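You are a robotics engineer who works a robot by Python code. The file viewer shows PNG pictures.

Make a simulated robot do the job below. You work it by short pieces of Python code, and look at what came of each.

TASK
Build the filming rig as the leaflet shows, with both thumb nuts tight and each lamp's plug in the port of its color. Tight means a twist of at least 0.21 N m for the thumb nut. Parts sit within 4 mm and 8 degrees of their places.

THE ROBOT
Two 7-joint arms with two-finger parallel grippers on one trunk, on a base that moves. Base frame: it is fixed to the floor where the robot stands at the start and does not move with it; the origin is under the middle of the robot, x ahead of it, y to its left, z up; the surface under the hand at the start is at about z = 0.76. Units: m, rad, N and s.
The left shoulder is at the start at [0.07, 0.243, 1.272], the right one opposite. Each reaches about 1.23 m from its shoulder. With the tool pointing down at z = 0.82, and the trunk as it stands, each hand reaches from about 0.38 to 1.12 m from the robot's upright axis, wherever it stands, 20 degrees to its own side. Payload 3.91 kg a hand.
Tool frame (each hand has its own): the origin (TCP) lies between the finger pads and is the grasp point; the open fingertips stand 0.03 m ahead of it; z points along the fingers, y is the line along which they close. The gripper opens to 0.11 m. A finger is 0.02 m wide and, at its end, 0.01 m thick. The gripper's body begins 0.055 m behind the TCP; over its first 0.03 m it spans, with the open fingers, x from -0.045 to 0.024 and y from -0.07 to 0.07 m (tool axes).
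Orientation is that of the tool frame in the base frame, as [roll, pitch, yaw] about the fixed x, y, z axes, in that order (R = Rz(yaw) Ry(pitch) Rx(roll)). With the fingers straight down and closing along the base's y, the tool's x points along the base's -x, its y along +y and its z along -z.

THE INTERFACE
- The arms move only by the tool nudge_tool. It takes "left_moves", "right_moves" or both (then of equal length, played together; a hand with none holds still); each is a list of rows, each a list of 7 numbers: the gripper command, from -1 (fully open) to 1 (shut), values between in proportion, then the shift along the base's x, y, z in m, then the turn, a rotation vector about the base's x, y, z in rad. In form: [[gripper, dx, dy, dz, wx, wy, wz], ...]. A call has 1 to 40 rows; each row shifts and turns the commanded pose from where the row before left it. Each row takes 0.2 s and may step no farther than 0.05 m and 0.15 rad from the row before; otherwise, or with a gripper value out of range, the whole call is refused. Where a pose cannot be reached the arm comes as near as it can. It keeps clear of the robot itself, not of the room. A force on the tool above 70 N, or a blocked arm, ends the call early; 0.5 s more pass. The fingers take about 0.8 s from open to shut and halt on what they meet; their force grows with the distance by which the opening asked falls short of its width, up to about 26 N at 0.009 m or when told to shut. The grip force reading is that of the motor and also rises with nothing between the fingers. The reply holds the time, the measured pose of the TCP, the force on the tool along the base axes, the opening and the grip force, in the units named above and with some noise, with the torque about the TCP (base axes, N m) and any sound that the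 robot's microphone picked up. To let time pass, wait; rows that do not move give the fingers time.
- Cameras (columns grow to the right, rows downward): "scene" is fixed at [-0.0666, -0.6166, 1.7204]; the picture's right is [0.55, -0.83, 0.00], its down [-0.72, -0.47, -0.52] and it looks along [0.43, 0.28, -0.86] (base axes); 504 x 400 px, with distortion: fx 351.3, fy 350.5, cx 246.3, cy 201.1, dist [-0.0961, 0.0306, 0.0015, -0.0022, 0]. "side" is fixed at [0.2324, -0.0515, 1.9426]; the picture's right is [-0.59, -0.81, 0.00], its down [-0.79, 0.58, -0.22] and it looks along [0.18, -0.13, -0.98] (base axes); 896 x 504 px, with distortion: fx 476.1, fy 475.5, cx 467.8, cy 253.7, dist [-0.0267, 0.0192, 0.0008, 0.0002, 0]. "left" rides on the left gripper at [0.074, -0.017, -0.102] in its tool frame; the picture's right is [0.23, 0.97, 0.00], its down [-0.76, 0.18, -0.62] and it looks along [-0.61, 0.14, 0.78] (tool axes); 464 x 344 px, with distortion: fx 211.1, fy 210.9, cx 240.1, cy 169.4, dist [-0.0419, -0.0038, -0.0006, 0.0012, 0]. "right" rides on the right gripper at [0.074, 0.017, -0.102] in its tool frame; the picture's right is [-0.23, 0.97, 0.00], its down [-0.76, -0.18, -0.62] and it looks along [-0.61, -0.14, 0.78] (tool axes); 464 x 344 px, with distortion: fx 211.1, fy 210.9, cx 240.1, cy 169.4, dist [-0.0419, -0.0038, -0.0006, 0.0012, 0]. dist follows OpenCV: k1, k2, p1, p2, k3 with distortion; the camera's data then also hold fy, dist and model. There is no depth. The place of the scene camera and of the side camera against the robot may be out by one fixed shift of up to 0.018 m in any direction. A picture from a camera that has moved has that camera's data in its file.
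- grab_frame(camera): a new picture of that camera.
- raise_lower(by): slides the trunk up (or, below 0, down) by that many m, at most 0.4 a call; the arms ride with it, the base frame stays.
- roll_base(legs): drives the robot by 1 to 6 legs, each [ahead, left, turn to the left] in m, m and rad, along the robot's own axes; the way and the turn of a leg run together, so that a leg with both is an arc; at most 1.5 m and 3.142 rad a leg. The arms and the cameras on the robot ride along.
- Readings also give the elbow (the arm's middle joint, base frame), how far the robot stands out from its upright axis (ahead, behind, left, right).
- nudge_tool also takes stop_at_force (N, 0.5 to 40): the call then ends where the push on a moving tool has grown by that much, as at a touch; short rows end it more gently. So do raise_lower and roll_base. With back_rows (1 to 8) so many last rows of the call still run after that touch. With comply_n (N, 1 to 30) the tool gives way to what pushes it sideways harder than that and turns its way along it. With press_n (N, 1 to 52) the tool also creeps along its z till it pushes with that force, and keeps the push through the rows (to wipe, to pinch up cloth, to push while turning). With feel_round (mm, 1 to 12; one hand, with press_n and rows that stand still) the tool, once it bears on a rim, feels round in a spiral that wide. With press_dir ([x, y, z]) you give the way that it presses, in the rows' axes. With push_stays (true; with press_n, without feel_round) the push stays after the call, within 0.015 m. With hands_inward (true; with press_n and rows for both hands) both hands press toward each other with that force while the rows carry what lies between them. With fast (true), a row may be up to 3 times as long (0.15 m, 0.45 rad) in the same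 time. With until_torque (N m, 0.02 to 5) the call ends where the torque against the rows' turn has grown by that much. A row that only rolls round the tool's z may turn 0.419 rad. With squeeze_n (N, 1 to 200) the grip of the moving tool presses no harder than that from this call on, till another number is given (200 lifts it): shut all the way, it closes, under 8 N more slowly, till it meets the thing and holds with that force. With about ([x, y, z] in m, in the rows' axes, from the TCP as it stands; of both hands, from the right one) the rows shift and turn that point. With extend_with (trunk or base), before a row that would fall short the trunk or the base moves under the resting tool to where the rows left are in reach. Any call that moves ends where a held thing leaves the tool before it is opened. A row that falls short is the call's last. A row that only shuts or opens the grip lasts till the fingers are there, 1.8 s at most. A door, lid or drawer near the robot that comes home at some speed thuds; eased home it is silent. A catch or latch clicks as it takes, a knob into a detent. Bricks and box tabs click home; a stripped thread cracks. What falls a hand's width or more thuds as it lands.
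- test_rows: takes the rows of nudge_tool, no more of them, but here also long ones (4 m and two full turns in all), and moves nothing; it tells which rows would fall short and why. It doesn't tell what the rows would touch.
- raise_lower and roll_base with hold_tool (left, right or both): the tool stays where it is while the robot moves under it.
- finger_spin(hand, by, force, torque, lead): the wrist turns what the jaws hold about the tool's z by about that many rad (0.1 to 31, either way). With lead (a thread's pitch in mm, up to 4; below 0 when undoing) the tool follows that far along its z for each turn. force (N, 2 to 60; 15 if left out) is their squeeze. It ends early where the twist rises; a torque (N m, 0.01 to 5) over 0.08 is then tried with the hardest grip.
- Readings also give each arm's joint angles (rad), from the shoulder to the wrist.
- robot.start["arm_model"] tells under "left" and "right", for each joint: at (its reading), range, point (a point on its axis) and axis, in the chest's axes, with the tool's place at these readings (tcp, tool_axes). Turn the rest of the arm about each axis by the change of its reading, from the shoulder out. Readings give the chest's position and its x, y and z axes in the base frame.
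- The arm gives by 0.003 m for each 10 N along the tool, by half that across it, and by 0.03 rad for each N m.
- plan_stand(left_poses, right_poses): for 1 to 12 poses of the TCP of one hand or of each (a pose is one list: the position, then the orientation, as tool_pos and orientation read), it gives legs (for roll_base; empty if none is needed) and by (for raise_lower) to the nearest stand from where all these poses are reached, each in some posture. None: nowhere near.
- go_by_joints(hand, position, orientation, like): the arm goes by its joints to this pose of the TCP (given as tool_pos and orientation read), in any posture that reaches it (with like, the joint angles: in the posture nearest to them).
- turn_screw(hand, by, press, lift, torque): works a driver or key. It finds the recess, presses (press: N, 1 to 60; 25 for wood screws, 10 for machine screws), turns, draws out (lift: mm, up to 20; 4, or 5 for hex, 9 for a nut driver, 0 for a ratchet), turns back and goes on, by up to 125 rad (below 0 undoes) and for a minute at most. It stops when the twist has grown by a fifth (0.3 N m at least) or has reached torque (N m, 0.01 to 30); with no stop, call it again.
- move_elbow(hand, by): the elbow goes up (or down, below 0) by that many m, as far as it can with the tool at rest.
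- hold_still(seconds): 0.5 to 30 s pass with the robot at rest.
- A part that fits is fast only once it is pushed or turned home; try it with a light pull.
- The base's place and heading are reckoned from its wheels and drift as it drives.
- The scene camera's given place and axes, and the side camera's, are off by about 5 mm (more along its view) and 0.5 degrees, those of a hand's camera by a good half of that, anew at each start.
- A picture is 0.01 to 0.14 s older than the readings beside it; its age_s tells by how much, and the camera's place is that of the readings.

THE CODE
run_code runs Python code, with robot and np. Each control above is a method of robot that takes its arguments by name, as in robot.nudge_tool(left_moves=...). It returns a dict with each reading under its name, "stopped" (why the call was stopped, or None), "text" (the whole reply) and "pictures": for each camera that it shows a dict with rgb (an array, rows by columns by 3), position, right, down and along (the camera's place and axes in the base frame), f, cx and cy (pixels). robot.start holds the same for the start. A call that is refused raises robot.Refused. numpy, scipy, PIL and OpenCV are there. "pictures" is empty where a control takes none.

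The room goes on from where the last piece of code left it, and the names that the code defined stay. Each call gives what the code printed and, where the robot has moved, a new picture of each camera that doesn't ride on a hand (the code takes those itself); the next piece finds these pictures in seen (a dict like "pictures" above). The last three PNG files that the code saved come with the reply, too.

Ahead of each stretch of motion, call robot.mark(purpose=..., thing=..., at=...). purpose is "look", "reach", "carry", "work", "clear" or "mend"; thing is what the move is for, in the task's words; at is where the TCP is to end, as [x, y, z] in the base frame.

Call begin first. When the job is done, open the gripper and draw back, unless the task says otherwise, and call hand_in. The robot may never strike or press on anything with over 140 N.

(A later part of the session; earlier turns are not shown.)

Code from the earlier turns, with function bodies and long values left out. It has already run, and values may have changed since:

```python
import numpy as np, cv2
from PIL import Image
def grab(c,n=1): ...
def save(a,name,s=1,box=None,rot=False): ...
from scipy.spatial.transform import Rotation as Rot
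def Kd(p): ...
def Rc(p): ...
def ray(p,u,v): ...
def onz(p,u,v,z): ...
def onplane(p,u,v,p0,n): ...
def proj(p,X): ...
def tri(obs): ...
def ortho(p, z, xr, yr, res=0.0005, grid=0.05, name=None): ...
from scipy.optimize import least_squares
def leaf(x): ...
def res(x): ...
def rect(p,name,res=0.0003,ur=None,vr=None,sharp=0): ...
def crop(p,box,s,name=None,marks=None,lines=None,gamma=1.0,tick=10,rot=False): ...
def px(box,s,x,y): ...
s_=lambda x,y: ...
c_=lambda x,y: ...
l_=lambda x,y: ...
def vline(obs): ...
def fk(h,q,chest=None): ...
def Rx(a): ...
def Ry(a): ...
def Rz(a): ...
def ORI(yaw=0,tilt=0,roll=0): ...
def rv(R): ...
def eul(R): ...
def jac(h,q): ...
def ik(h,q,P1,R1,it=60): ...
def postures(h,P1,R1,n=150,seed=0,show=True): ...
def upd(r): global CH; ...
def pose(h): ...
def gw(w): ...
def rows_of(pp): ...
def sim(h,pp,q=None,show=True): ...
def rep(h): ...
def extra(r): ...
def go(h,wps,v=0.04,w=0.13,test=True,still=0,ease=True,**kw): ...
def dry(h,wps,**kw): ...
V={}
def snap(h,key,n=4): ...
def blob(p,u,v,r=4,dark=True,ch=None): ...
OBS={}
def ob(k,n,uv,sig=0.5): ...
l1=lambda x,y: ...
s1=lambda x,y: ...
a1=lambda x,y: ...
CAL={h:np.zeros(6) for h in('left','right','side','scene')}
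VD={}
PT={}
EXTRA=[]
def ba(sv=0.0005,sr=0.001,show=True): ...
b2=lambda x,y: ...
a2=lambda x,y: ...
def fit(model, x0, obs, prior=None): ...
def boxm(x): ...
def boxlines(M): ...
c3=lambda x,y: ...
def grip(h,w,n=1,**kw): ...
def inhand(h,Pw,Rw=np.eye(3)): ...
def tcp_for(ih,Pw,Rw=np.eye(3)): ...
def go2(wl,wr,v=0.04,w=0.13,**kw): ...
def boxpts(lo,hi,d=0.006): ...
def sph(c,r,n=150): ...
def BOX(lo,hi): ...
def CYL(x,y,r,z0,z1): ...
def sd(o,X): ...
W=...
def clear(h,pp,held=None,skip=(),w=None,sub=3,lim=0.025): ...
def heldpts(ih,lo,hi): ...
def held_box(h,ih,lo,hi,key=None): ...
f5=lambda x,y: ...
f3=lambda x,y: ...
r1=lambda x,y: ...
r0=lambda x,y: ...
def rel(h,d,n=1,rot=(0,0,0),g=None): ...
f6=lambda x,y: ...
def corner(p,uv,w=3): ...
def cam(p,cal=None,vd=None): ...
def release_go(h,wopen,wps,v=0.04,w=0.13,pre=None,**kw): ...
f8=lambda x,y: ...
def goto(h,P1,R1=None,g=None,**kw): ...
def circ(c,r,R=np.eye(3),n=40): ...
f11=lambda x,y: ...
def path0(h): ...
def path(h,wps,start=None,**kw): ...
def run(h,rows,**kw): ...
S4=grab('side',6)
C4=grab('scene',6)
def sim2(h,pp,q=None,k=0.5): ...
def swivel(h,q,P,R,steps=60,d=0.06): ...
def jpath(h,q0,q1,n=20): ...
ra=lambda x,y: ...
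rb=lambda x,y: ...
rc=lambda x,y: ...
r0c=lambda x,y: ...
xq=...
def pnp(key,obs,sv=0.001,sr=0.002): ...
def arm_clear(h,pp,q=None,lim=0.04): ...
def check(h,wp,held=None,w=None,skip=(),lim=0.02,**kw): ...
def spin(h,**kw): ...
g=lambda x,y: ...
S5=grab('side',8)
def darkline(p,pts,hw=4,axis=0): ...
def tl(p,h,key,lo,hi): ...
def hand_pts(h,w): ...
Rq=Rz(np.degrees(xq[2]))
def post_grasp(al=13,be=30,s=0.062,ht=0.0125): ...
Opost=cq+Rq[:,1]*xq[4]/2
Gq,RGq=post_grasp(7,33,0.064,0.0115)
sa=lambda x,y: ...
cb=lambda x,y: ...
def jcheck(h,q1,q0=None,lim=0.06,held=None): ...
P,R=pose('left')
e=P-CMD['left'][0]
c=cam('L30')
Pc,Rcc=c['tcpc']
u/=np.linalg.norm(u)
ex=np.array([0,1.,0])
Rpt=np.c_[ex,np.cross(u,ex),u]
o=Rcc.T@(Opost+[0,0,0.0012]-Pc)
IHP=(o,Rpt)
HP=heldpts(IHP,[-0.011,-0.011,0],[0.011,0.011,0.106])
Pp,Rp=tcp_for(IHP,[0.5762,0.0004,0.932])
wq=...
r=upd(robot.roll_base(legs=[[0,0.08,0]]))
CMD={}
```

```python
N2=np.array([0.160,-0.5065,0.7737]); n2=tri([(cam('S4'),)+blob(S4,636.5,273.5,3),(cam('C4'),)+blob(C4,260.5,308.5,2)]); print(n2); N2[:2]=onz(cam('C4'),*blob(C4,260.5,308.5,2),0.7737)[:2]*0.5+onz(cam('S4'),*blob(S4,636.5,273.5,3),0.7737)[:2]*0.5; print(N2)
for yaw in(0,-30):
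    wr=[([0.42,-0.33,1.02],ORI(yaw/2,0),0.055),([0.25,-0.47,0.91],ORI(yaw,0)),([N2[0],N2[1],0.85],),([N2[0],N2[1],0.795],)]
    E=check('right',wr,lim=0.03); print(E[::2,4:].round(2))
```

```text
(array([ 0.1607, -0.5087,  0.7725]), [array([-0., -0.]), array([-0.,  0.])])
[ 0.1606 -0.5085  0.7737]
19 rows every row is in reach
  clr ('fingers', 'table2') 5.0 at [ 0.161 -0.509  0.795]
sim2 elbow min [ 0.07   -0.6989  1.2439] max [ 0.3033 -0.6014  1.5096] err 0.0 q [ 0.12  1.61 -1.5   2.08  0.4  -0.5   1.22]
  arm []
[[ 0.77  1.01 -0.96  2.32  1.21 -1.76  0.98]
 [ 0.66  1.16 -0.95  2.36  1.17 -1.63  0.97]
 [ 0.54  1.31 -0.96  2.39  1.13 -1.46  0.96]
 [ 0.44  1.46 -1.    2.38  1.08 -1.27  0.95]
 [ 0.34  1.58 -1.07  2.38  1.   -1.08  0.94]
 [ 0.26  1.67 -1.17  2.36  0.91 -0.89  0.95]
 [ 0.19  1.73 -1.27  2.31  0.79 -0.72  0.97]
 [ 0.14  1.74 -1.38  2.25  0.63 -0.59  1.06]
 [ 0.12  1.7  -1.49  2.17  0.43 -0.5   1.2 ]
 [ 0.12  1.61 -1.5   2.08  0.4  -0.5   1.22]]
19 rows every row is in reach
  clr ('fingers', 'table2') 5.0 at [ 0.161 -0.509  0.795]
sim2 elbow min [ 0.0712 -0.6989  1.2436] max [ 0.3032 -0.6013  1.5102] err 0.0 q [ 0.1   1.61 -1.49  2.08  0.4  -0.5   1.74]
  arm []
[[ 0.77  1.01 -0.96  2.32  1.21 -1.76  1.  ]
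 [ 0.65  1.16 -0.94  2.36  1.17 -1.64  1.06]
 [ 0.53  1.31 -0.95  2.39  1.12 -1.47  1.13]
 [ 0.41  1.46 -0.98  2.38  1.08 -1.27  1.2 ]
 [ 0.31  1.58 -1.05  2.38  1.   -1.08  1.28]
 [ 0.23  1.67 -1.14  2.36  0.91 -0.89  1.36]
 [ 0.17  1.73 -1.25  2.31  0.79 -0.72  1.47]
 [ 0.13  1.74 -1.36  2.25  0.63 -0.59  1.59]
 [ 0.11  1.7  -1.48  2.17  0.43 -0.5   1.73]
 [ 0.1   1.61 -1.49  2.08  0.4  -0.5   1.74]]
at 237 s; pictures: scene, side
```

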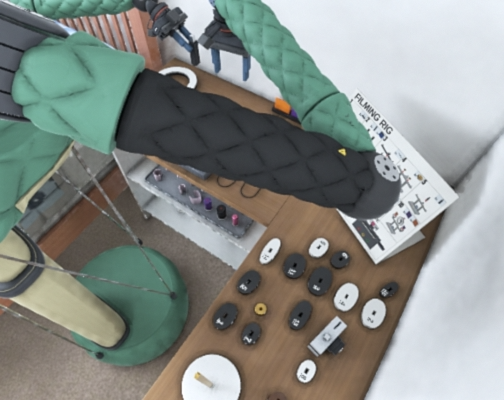

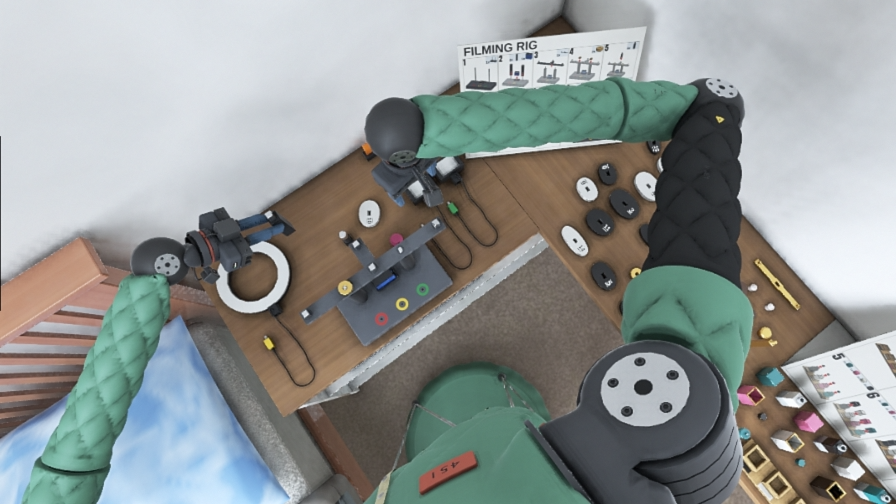

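```python
snap('right','R2',6)
wr=[([0.42,-0.33,1.02],ORI(-15,0),0.055),([0.25,-0.47,0.91],ORI(-30,0)),([N2[0],N2[1],0.85],)]
go('right',wr,still=1)
p=snap('right','R3',6); crop(cam('R3'),(0,0,464,240),3,'b.png',gamma=0.8,tick=20,lines=[circ(N2,0.0147)])
RP={'pC':np.array([0.5142,0.0004,0.952]),'pB':np.array([0.5762,0.0004,0.952]),'pR':np.array([0.5144,-0.1648,0.952]),'pL':np.array([0.514,0.1656,0.952])}
crop(cam('R2'),(0,0,464,240),3,'a.png',gamma=0.8,tick=20,marks=list(PT.values())+list(RP.values()));
```

```text
right t 241.1 P [ 0.159  -0.5094  0.851 ] z [ 0.003  0.001 -1.   ] y [0.497 0.868 0.003] F [0.3, -0.2, -0.4] T [0.02, -0.03, 0.02] w 0.0549 gf 0.1
   q [0.063, 1.724, -1.443, 2.203, 0.377, -0.506, 1.775] el [0.0697, -0.7034, 1.4954] chest [0.0079, 0.075, 1.4484]
   err mm [-1.6 -0.9  1. ] mrad [ 1.3 -3.   4. ]
at 241 s; pictures: scene, side, b.png, a.png
```

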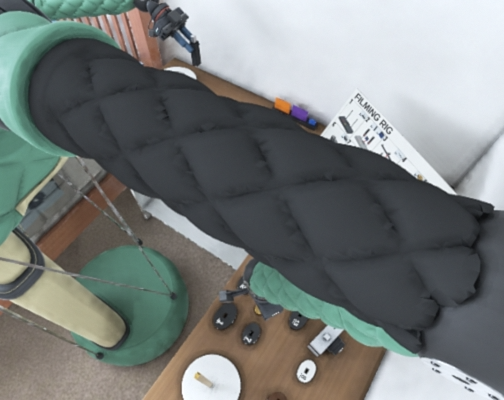

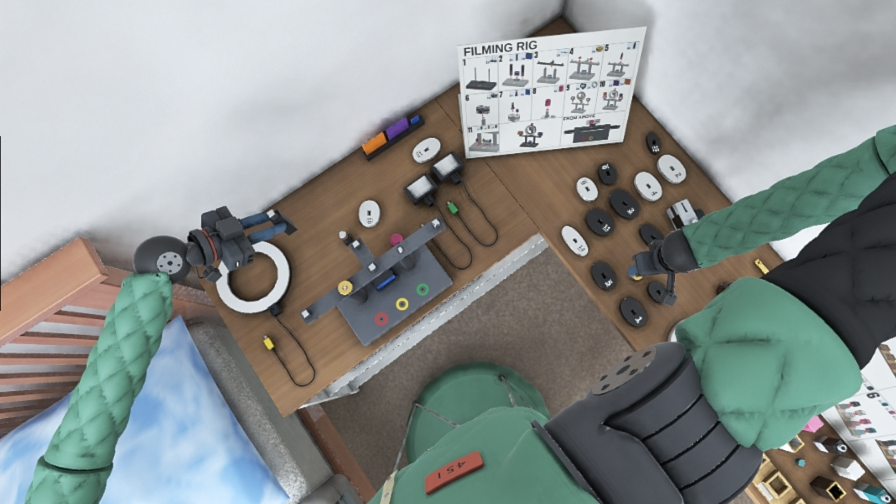

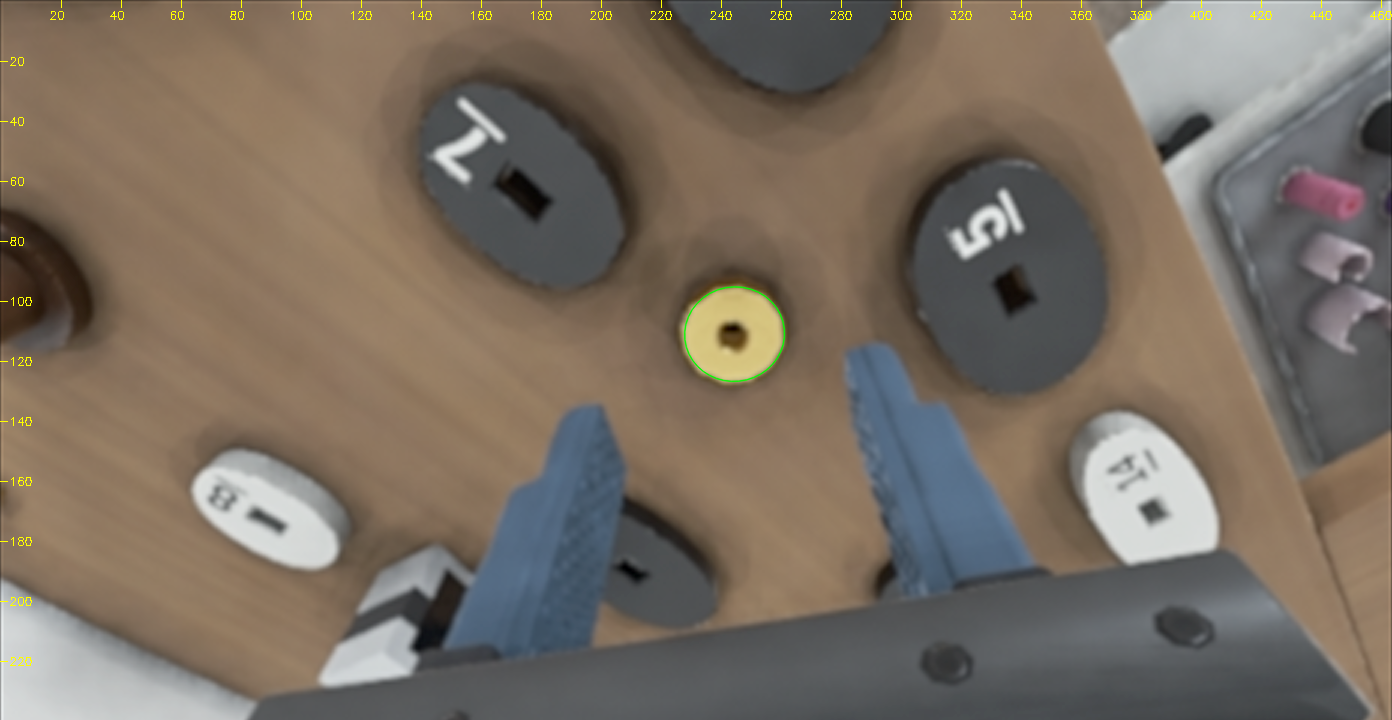

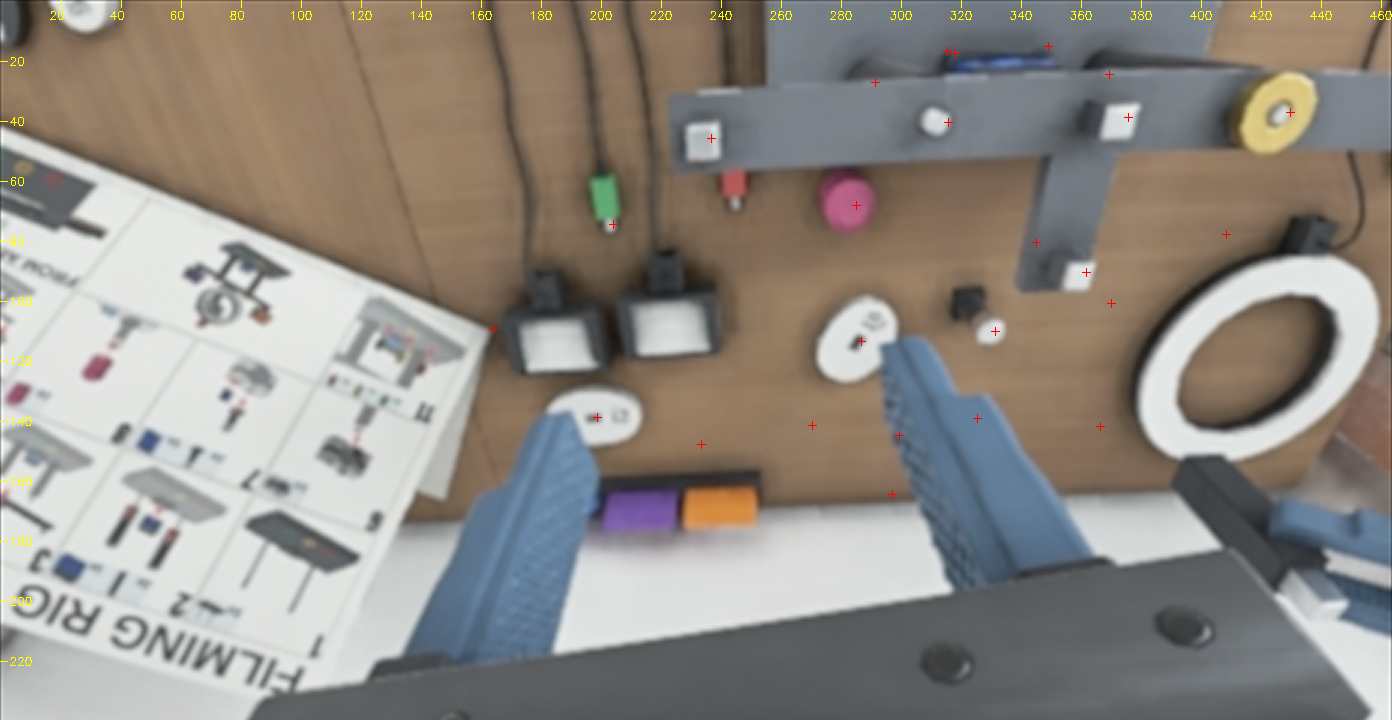

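```python
EP1=['L32','R2','R3']
for k,p in V.items():
    if p['hand'] in('left','right'): p['ep']=1 if k in EP1 else 0
CAL['drift']=np.zeros(6)
_cam=cam
def cam(p,cal=None,vd=None):
    if isinstance(p,str): p=V[p]
    q=_cam(p,cal,vd)
    if p.get('ep',1)==0:
        d=(cal or CAL)['drift']; Rd=Rot.from_rotvec(d[3:]).as_matrix(); c0=np.array([0.55,0,0.85])
        f=lambda X:Rd@(X-c0)+c0+d[:3]
        q['position']=f(q['position']); q['tcpc']=(f(q['tcpc'][0]),Rd@q['tcpc'][1])
        for n in('right','down','along'): q[n]=Rd@q[n]
    return q
def ba(sv=0.0006,sr=0.0008,show=False,thr=1.0):
    names=[n for n,o in OBS.items() if len(o)>=2]; views=sorted({k for n in names for k in OBS[n]}); hv=[k for k in views if V[k]['hand'] in('left','right')]
    hs=['left','right','side','scene','drift']; m=30
    X0=[PT[n] if n in PT else tri([(cam(k),o[0],o[1]) for k,o in OBS[n].items()])[0] for n in names]
    x0=np.r_[np.concatenate([CAL[h] for h in hs]),np.concatenate([VD.get(k,np.zeros(6)) for k in hv]),np.concatenate(X0)]
    byv={k:[(i,OBS[n][k]) for i,n in enumerate(names) if k in OBS[n]] for k in views}
    def un(x):
        cal={h:x[6*i:6*i+6] for i,h in enumerate(hs)}; vd={k:x[m+6*i:m+6+6*i] for i,k in enumerate(hv)}; return cal,vd,x[m+6*len(hv):].reshape(-1,3)
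    def f(x,det=False):
        cal,vd,X=un(x); r=[];D={}
        for k,l in byv.items():
            o=np.array([b for a,b in l]); e=proj(cam(k,cal,vd),X[[a for a,b in l]])-o[:,:2]; r.append((e/o[:,2:]).ravel()); D[k]=(e,[names[a] for a,b in l])
        for h in hs[:2]: r+=[cal[h][:3]/0.0025,cal[h][3:]/0.004]
        r+=[(cal['side'][:3]-cal['scene'][:3])/0.008,cal['side'][:3]/0.012,cal['side'][3:]/0.008,cal['scene'][3:]/0.008,cal['drift']/[0.003,0.003,0.0003,0.0003,0.0003,0.003]]
        for k in hv: r+=[vd[k][:3]/sv,vd[k][3:]/sr]
        XX=dict(zip(names,X))
        for e in EXTRA: r.append(np.atleast_1d(e(XX,cal,vd)))
        return D if det else np.concatenate(r)
    s=least_squares(f,x0,x_scale=1e-3,loss='soft_l1',f_scale=2.0,max_nfev=8)
    cal,vd,X=un(s.x); CAL.update(cal); VD.update(vd); PT.update(dict(zip(names,X)))
    sd_=np.sqrt(np.diag(np.linalg.inv(s.jac.T@s.jac))); print('cost',round(2*s.cost,1),'dof',len(s.fun)-len(s.x))
    for i,h in enumerate(hs): print(h,(CAL[h]*1e3).round(1),'+-',(sd_[6*i:6*i+6]*1e3).round(1))
    for n in (show or []): print(n,PT[n],(sd_[m+6*len(hv)+3*names.index(n):][:3]*1e3).round(1))
    print([(k,n,v.round(1).tolist()) for k,(e,ns) in f(s.x,True).items() for n,v in zip(ns,e) if np.abs(v).max()>thr])
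g=lambda x,y:px((0,0),3,x,y); s6=lambda x,y:px((320,200),9,x,y)
for n,xy in dict(pR=(703,141),pC=(1120,121),pB=(1078,276),rodRt=(934,121),rodLt=(1281,114),pinkT=(848,205),micT=(990,331),d10=(856,343),d12=(594,417),pinG=(610,226)).items(): ob('R2',n,g(*xy),0.4)
for n,xy in dict(pR=(1043,205),pC=(469,604),pB=(322,396),rodRt=(719,440),rodLt=(223,790)).items(): ob('S6',n,s6(*xy),0.3 if n[0]=='p' else 0.6)
ob('L27','pC',g(923,72),0.5); ob('L27','portY',g(976,146),0.3)
ob('R3','nut2',g(733,336),0.3); ob('S4','nut2',blob(S4,636.5,273.5,3),0.2); ob('C4','nut2',blob(C4,260.5,308.5,2),0.2)
cb=lambda x,y:px((160,280),6,x,y)
for n,a_,b_,c_2 in(('k7',(523,194),(549,320),(657,291.5)),('k8',(267,519),(880,545),None),('k13',(633,572),(843,207),(652.8,237)),('k5',(1013,290),None,(603,275.5)),('k14',(1153,511),None,(574.8,240.3))):
    ob('R3',n,g(*a_),0.5)
    if b_: ob('C5',n,cb(*b_),0.3)
    if c_2: ob('S5',n,blob(S5,*c_2,4),0.3)
EXTRA.append(lambda X,c,v:[(X['nut2'][2]-X['nut1'][2])/0.0005,(X['pR'][2]-X['pC'][2])/0.0005,(X['pB'][2]-X['pC'][2])/0.0005,(X['pC'][2]-X['rodLt'][2]-0.0045)/0.001]+[(X[n][2]-X['d10'][2])/0.002 for n in('k7','k13','k5')])
a=np.hstack([crop(cam('L31'),(0,0,260,130),5,gamma=0.8,marks=list(RP.values())+[PT['rodRt']]),]);Image.fromarray(a).save('a.png')
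crop(cam('L32'),(0,0,260,130),5,'b.png',gamma=0.8,marks=list(RP.values())+[PT['rodRt'],PT['pinG']]);
```

```text
at 241 s; pictures: a.png, b.png
```

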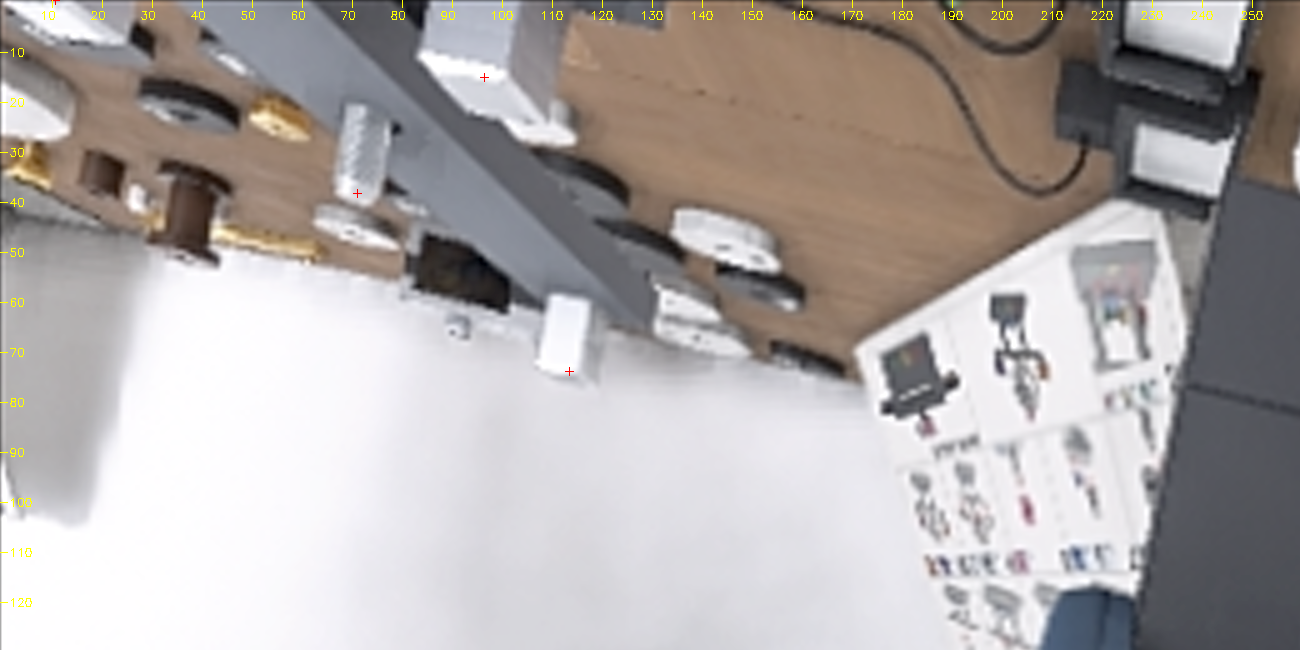

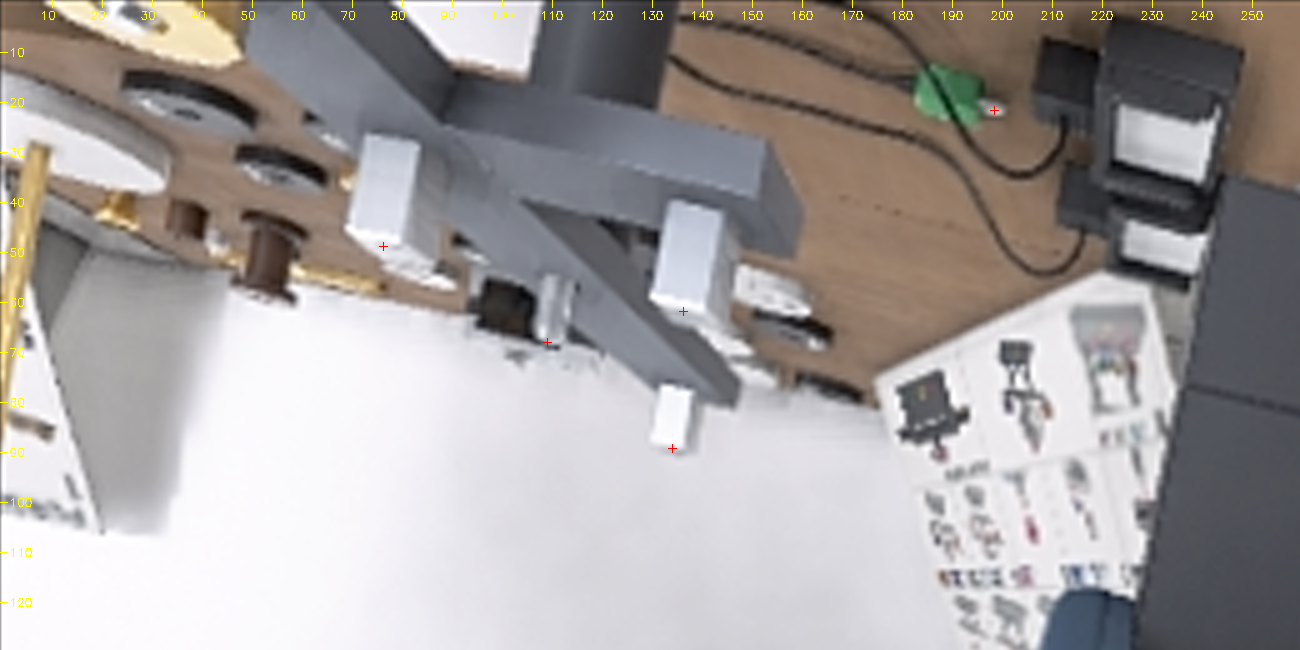

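```python
g5=lambda x,y:px((0,0),5,x,y)
for n,xy in dict(pB=(693,315),pC=(389,250),pR=(675,450),rodRt=(551,341),pinG=(992,110),rodLt=(113,15)).items(): ob('L32',n,g5(*xy),0.7)
for n,xy in dict(pB=(487,83),pR=(568,374),rodRt=(358,197)).items(): ob('L31',n,g5(*xy),0.7)
ba(show=['rodLt','rodRt','pC','pB','pR','nut2','micT','pinkT','portR','portY','portG','d10'])
```

```text
cost 159.2 dof 298
left [-2.4  0.9  4.7  2.8 -6.7 -2.9] +- [0.4 0.3 0.6 0.8 1.  1.4]
right [-0.7 -1.1  2.1 -0.   0.4  0.9] +- [0.9 1.  0.9 1.9 2.1 1.8]
side [ 10.1  -0.4 -12.5   3.1   1.3  -2.9] +- [2.1 2.3 1.7 1.9 1.7 1.5]
scene [ 11.8  10.  -11.    1.1  -3.9   4.8] +- [2.4 3.  3.3 3.  2.6 1.6]
drift [ 0.6 -1.2 -0.1  0.  -0.  -0.9] +- [0.6 0.8 0.3 0.3 0.3 1.5]
rodLt [0.5148 0.0693 0.947 ] [0.7 0.8 0.6]
rodRt [ 0.5149 -0.0711  0.9471] [0.7 0.8 0.7]
pC [ 0.5158 -0.001   0.9525] [0.7 0.8 0.7]
pB [ 0.5778 -0.0009  0.9524] [0.7 0.9 0.7]
pR [ 0.5153 -0.1653  0.9525] [0.8 0.9 0.8]
nut2 [ 0.1618 -0.5083  0.7731] [1.  1.  0.8]
micT [0.6617 0.0183 0.8206] [0.9 0.9 1. ]
pinkT [ 0.5799 -0.0803  0.7999] [0.9 0.9 1.4]
portR [0.4428 0.0594 0.7897] [0.7 0.8 0.6]
portY [ 0.4427 -0.0005  0.7896] [0.7 0.8 0.6]
portG [ 0.4426 -0.0605  0.7896] [0.7 0.8 0.6]
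d10 [ 0.6876 -0.0643  0.7706] [0.8 0.9 0.8]
[('L1', 'rodRb', [1.3, -0.6]), ('L8', 'rodLt', [-1.3, -2.2]), ('R1', 'rodRb', [-1.0, -2.1]), ('R2', 'rodRt', [1.4, 0.8])]
at 241 s; pictures: none, as the robot has not moved
```

```python
N2=PT['nut2']; e=cam('R3')['tcpc'][0]-CMD['right'][0]; print(e)
goto('right',[N2[0]-0.5*e[0],N2[1]-0.5*e[1],0.7945],ORI(-30,0),0.042,v=0.018,test=False,still=1)
p=snap('right','R4',6); c=cam('R4'); P,R=c['tcpc']
crop(c,(170,90,310,200),9,'a.png',gamma=0.8,lines=[circ([P[0],P[1],N2[2]],0.0147),circ([P[0],P[1],N2[2]],0.0045)]);print(P)
```

```text
[-0.0018 -0.0006  0.0004]
right t 242.5 P [ 0.1587 -0.5095  0.7958] z [ 0.001  0.004 -1.   ] y [0.497 0.868 0.004] F [-0.1, -0.4, -0.5] T [0.03, -0.01, 0.01] w 0.0419 gf 0.0
   q [0.051, 1.623, -1.445, 2.103, 0.353, -0.506, 1.784] el [0.0727, -0.7072, 1.4422] chest [0.008, 0.0749, 1.4484]
   err mm [-4.  -1.5  1.3] mrad [ 3.6 -0.9  4. ]
[ 0.1593 -0.5097  0.795 ]
at 243 s; pictures: scene, side, a.png
```

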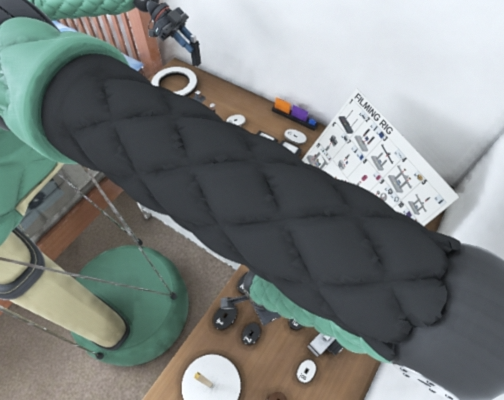

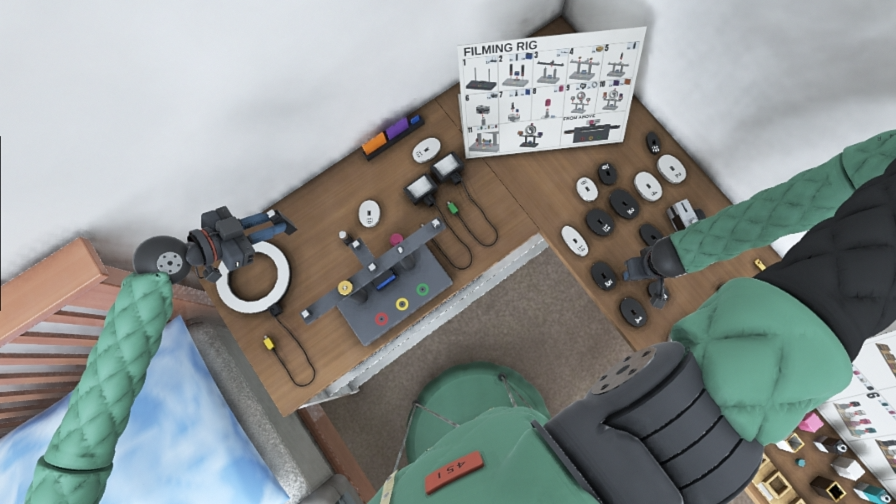

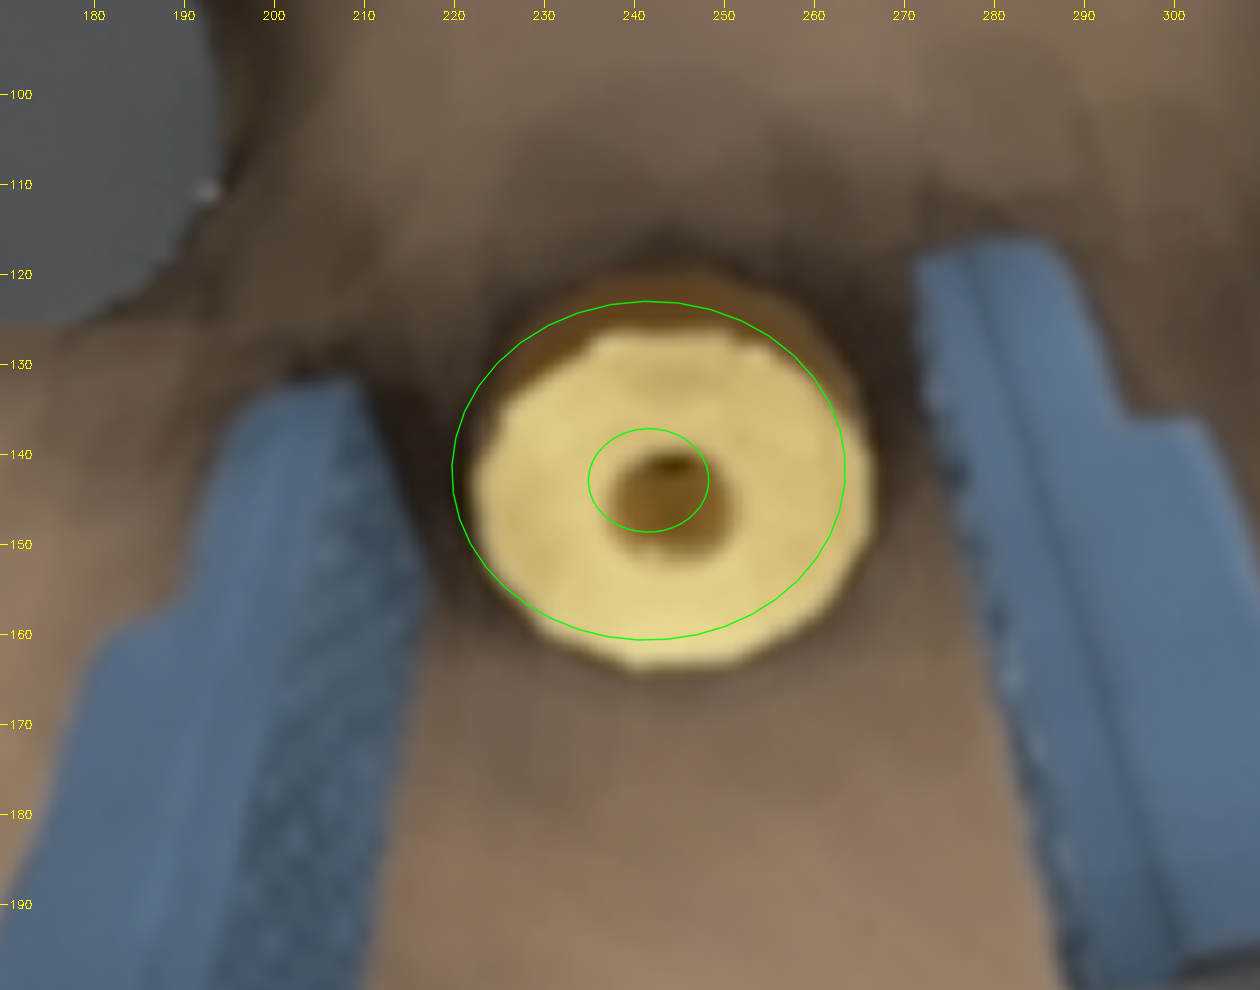

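```python
uv=px((170,90),9,672,508); ob('R4','nut2',uv,0.3); n=onz(c,*uv,N2[2]); d=n-P; d[2]=-0.002; print(d)
run('right',rel('right',d,2,g=0.038)+[[1,0,0,0,0,0,0]])
p=snap('right','R5',6); c=cam('R5'); P,R=c['tcpc']; ZN=P[2]-N2[2]; print(ZN)
crop(c,(170,90,310,200),7,'b.png',gamma=0.8,lines=[circ([P[0],P[1],N2[2]],0.0147),circ([P[0],P[1],N2[2]],0.0045)]);print(P)
for k_ in list(W):
    if k_ not in('wall','wallR','table','table2'): W[k_]=(W[k_][0],W[k_][1]+[0.0006,-0.0012,0],W[k_][2])
wr=[([0.17,-0.50,0.86],ORI(-30,0)),([0.30,-0.40,0.98],ORI(-20,0)),([0.46,-0.20,1.03],ORI(-5,0)),([0.528,-0.09,1.015],ORI(0,0)),([0.531,-0.074,0.997],)]
E=check('right',wr,w=0.029)
```

```text
[ 0.003  -0.0003 -0.002 ]
right t 243.5 P [ 0.1632 -0.5083  0.7933] z [-0.001  0.007 -1.   ] y [0.498 0.867 0.006] F [0.3, -0.5, 0.5] T [0.02, -0.02, 0.01] w 0.0289 gf 26.6
   q [0.052, 1.618, -1.438, 2.098, 0.377, -0.506, 1.763] el [0.0731, -0.7047, 1.4404] chest [0.0081, 0.0749, 1.4483]
   err mm [-2.5  0.   0.8] mrad [6.8 0.7 2. ]
0.019655338885568696
[ 0.1633 -0.5085  0.7927]
19 rows every row is in reach
  clr ('fingers', 'table2') 7.7 at [ 0.166 -0.508  0.798]
  clr ('fingers', 'rodR') 19.9 at [ 0.531 -0.074  0.997]
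sim2 elbow min [ 0.0695 -0.7061  1.1315] max [ 0.319  -0.5242  1.51  ] err 0.0 q [ 0.62  0.79 -1.07  2.2   0.93 -1.73  1.19]
  arm []
at 244 s; pictures: scene, side, b.png
```

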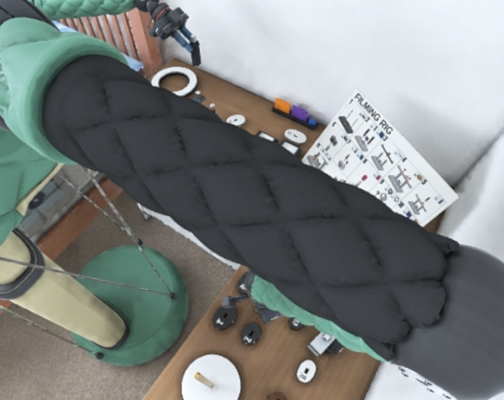

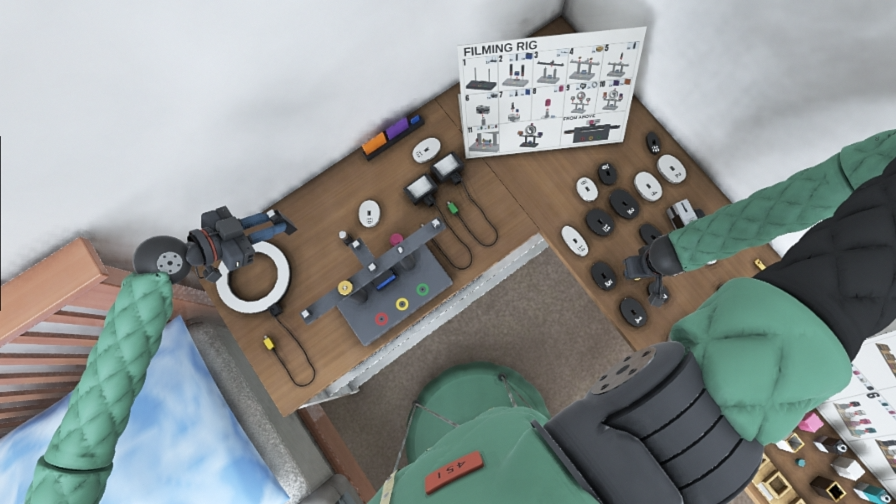

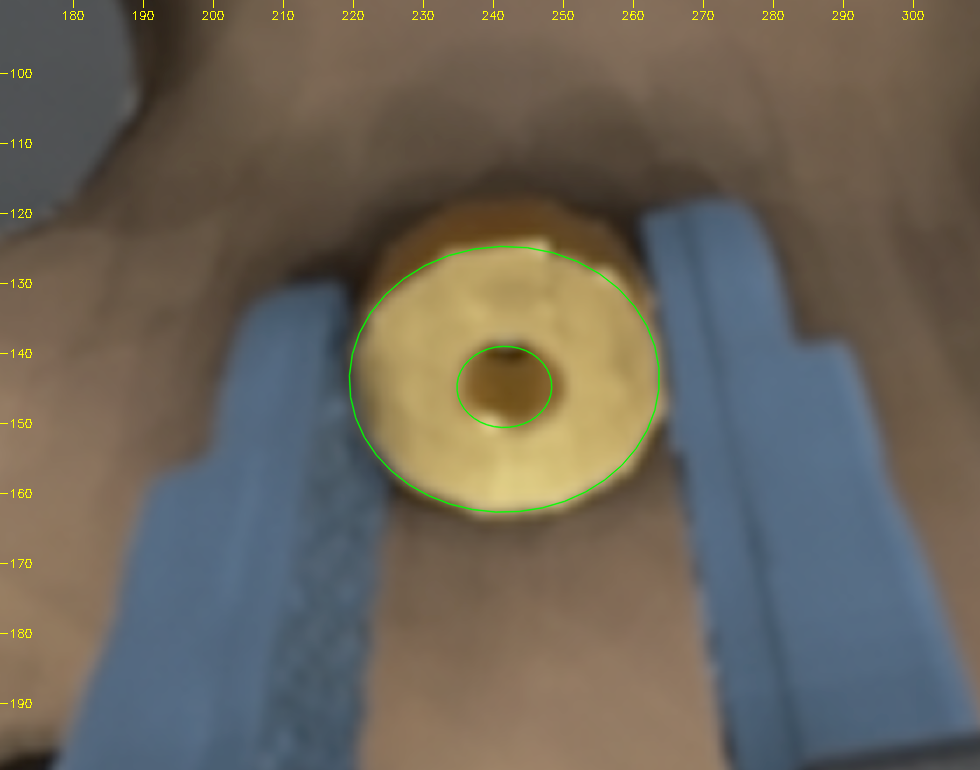

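```python
robot.mark(purpose='carry',thing='second thumb nut',at=[0.515,-0.071,0.97])
go('right',wr,still=2)
p=snap('right','R6',6); c=cam('R6'); P,R=c['tcpc']
crop(c,(190,60,300,180),8,'a.png',gamma=0.8,lines=[circ(PT['rodRt'],0.003),circ([*PT['rodRt'][:2],0.932],0.005)]);print(P)
crop(c,(0,0,464,240),3,'b.png',gamma=0.8,tick=20,marks=list(PT.values()));
```

```text
right t 248.0 P [ 0.5295 -0.0758  0.9991] z [ 0.004  0.004 -1.   ] y [-0.003  1.     0.004] F [-0.1, 0.2, 0.0] T [-0.01, -0.02, -0.03] w 0.0289 gf 26.0
   q [0.611, 0.796, -1.061, 2.232, 0.915, -1.733, 1.199] el [0.3131, -0.5284, 1.1319] chest [0.0112, 0.0799, 1.4497]
   err mm [-1.5 -1.8  2.1] mrad [ 3.6 -4.   2.6]
[ 0.5292 -0.076   0.9989]
at 248 s; pictures: scene, side, a.png, b.png
```

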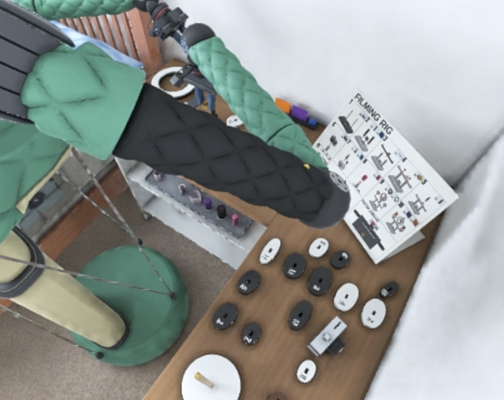

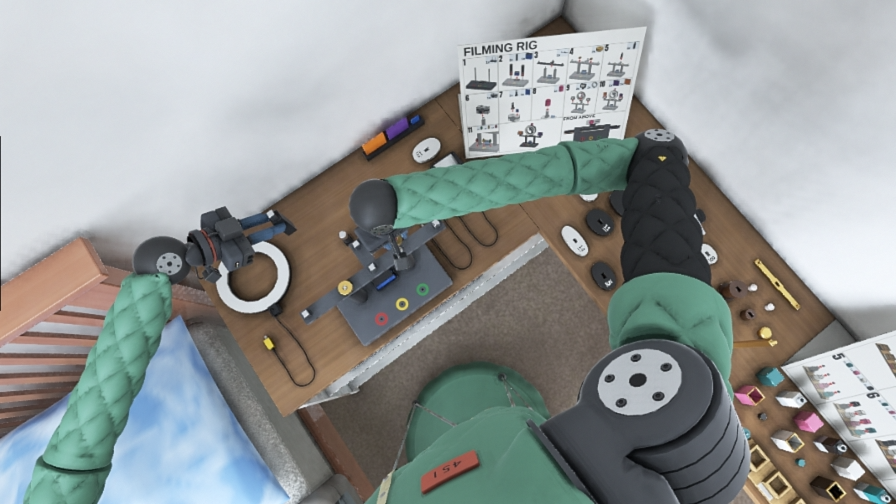

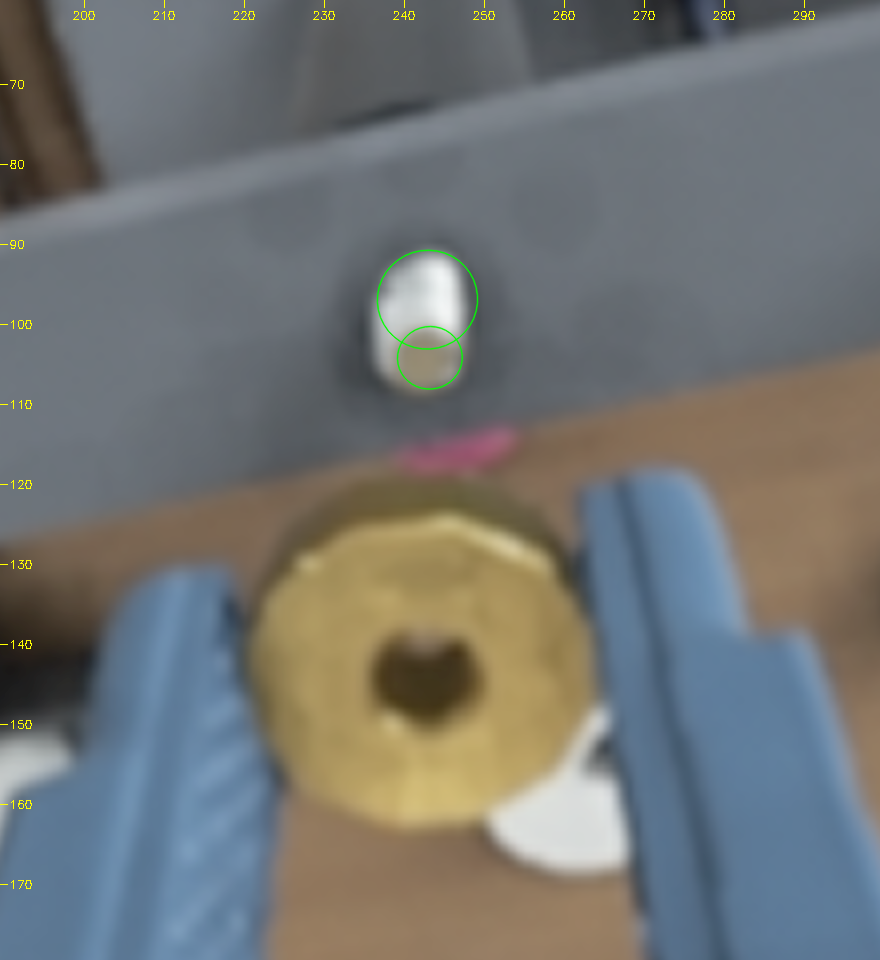

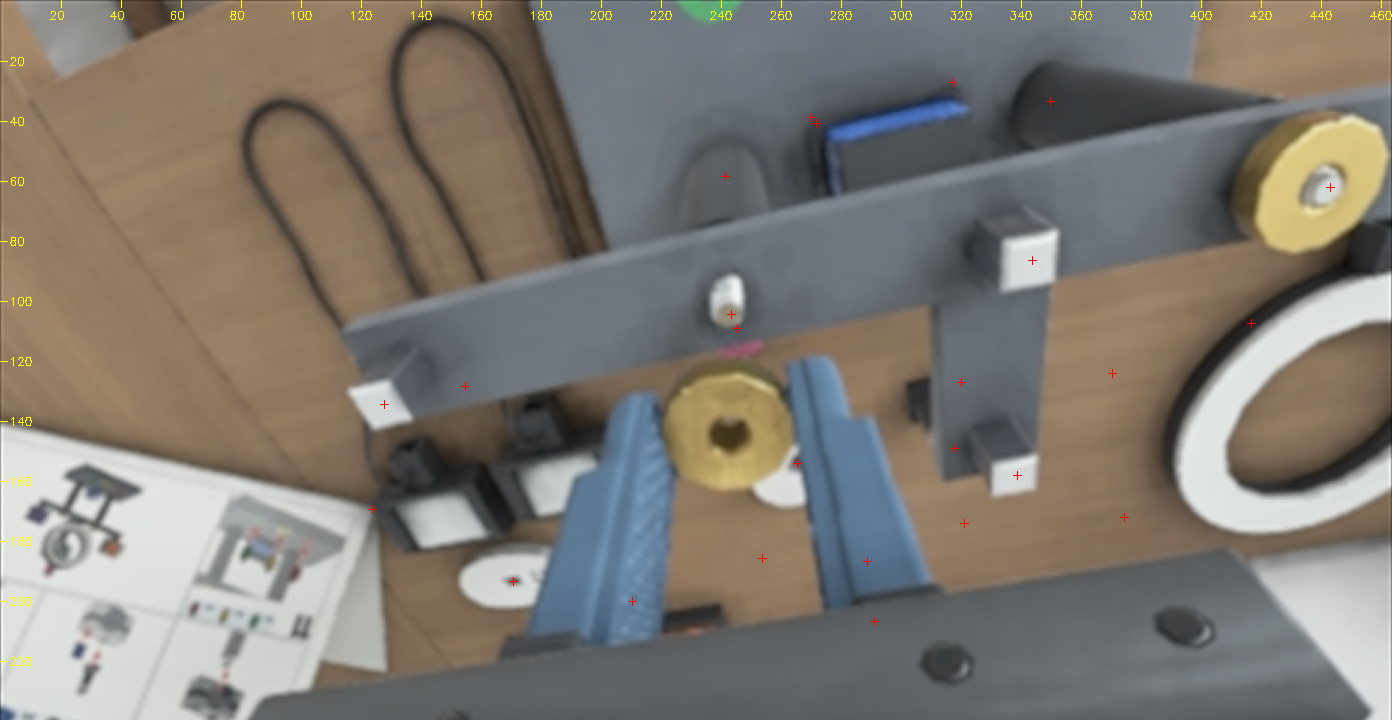

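```python
g8=lambda x,y:px((190,60),8,x,y); g=lambda x,y:px((0,0),3,x,y)
for n,xy in dict(pR=(380,404),pC=(1030,260),pB=(1013,475),rodLt=(1327,187),d12=(512,581)).items(): ob('R6',n,g(*xy),0.35)
ob('R6','rodRt',g8(424,361),0.3)
nt=onz(c,*g8(427,679),P[2]-ZN); rt=onz(c,*g8(424,361),0.9472); TN=R.T@(nt-P); print(TN,rt)
d=rt-nt; P0=pose('right')[0]; d[2]=0.9855-P[2]; print(d)
run('right',rel('right',d,2)+rel('right',[0,0,0],1))
e=P0+d-pose('right')[0]; print(e)
r=run('right',rel('right',[e[0]*0.6,e[1]*0.6,-0.001],1)+rel('right',[0,0,-0.018],8),stop_at_force=3.5)
p=snap('right','R7',6); c=cam('R7'); P,R=c['tcpc']
crop(c,(190,60,300,180),7,'a.png',gamma=0.8,lines=[circ(PT['rodRt'],0.003)]);print(P,P+R@TN)
```

```text
[0.     0.0009 0.0197] [ 0.515  -0.0717  0.9472]
[-0.0142  0.0034 -0.0134]
right t 248.9 P [ 0.5159 -0.0711  0.9858] z [ 0.004  0.004 -1.   ] y [-0.003  1.     0.004] F [0.3, 0.4, -0.2] T [0.0, 0.0, -0.02] w 0.0289 gf 25.8
   q [0.588, 0.796, -1.077, 2.243, 0.885, -1.723, 1.213] el [0.3064, -0.5269, 1.1278] chest [0.0113, 0.0801, 1.4497]
   err mm [-0.9 -0.5  2.2] mrad [ 3.6 -4.   2.6]
[-0.0006 -0.0013 -0.0001]
  >> stopped in row 9 (right hand): the force on the tool changed by as much as was asked; the commanded pose now lies on the row's line, as far along as the tool got
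right t 251.3 P [ 0.5142 -0.0716  0.969 ] z [ 0.005  0.004 -1.   ] y [-0.003  1.     0.004] F [1.0, -0.2, -2.4] T [-0.05, -0.06, -0.04] w 0.0286 gf 25.4
   q [0.571, 0.796, -1.087, 2.225, 0.859, -1.7, 1.203] el [0.2996, -0.53, 1.1194] chest [0.012, 0.079, 1.4499]
   err mm [-2.3 -0.2  0. ] mrad [ 3.6 -5.   2.6]
[ 0.5142 -0.0723  0.9688] [ 0.5142 -0.0713  0.9492]
at 251 s; pictures: scene, side, a.png
```

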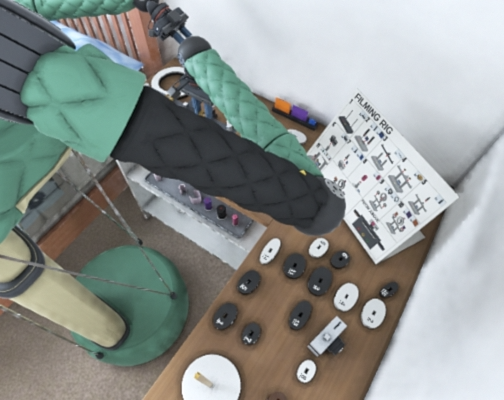

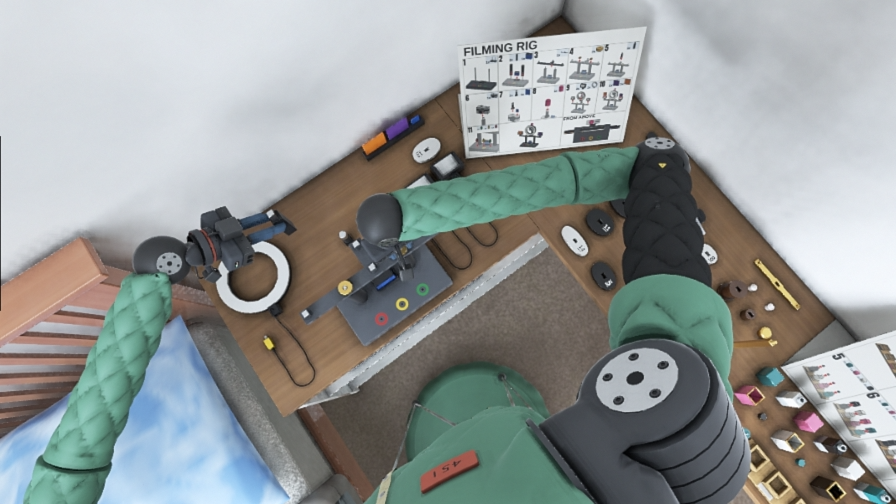

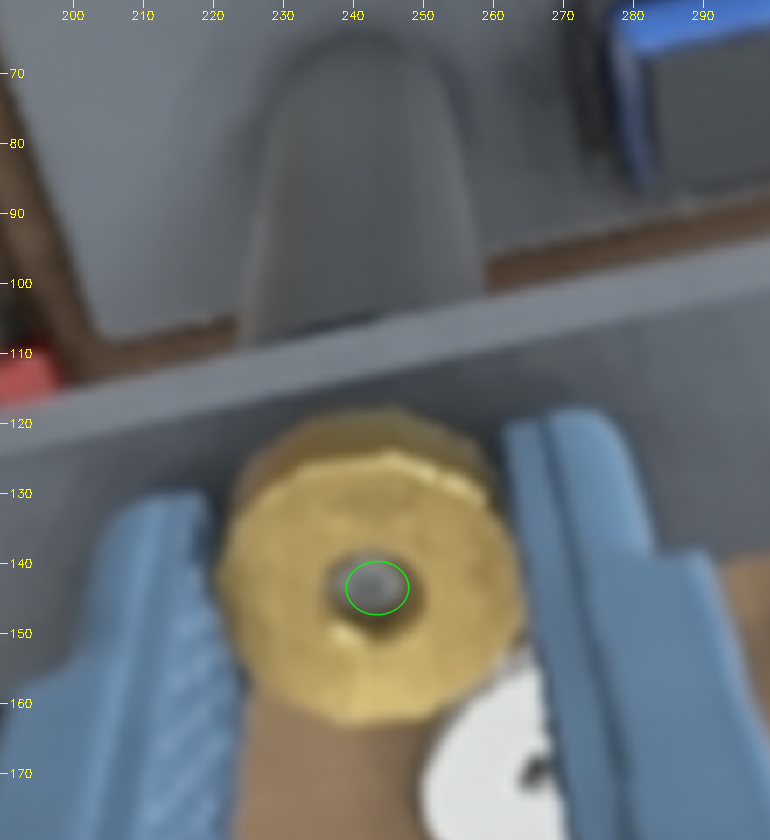

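```python
robot.mark(purpose='work',thing='second thumb nut',at=[0.515,-0.071,0.9645])
r=spin('right',by=28,force=15,torque=0.28,lead=1.25)
p=snap('right','R8',6); c=cam('R8'); P,R=c['tcpc']
crop(c,(170,60,310,190),7,'a.png',gamma=0.75,lines=[circ(PT['rodRt'],0.003),circ([*PT['rodRt'][:2],0.9455],0.0147)]);print(P)
```

```text
>> fingers rolled: 17.453 | strokes: 7
right t 310.7 P [ 0.5143 -0.0719  0.9654] z [-0.004 -0.003 -1.   ] y [ 0.982 -0.188 -0.004] F [-0.4, -0.4, -0.1] T [0.0, 0.01, -0.02] w 0.0444 gf 0.1
   q [0.161, 0.487, -0.572, 2.215, 0.552, -2.016, 2.583] el [0.1752, -0.3981, 0.9766] chest [0.01, 0.0797, 1.4493]
[ 0.5147 -0.0722  0.9657]
at 311 s; pictures: scene, side, a.png
```

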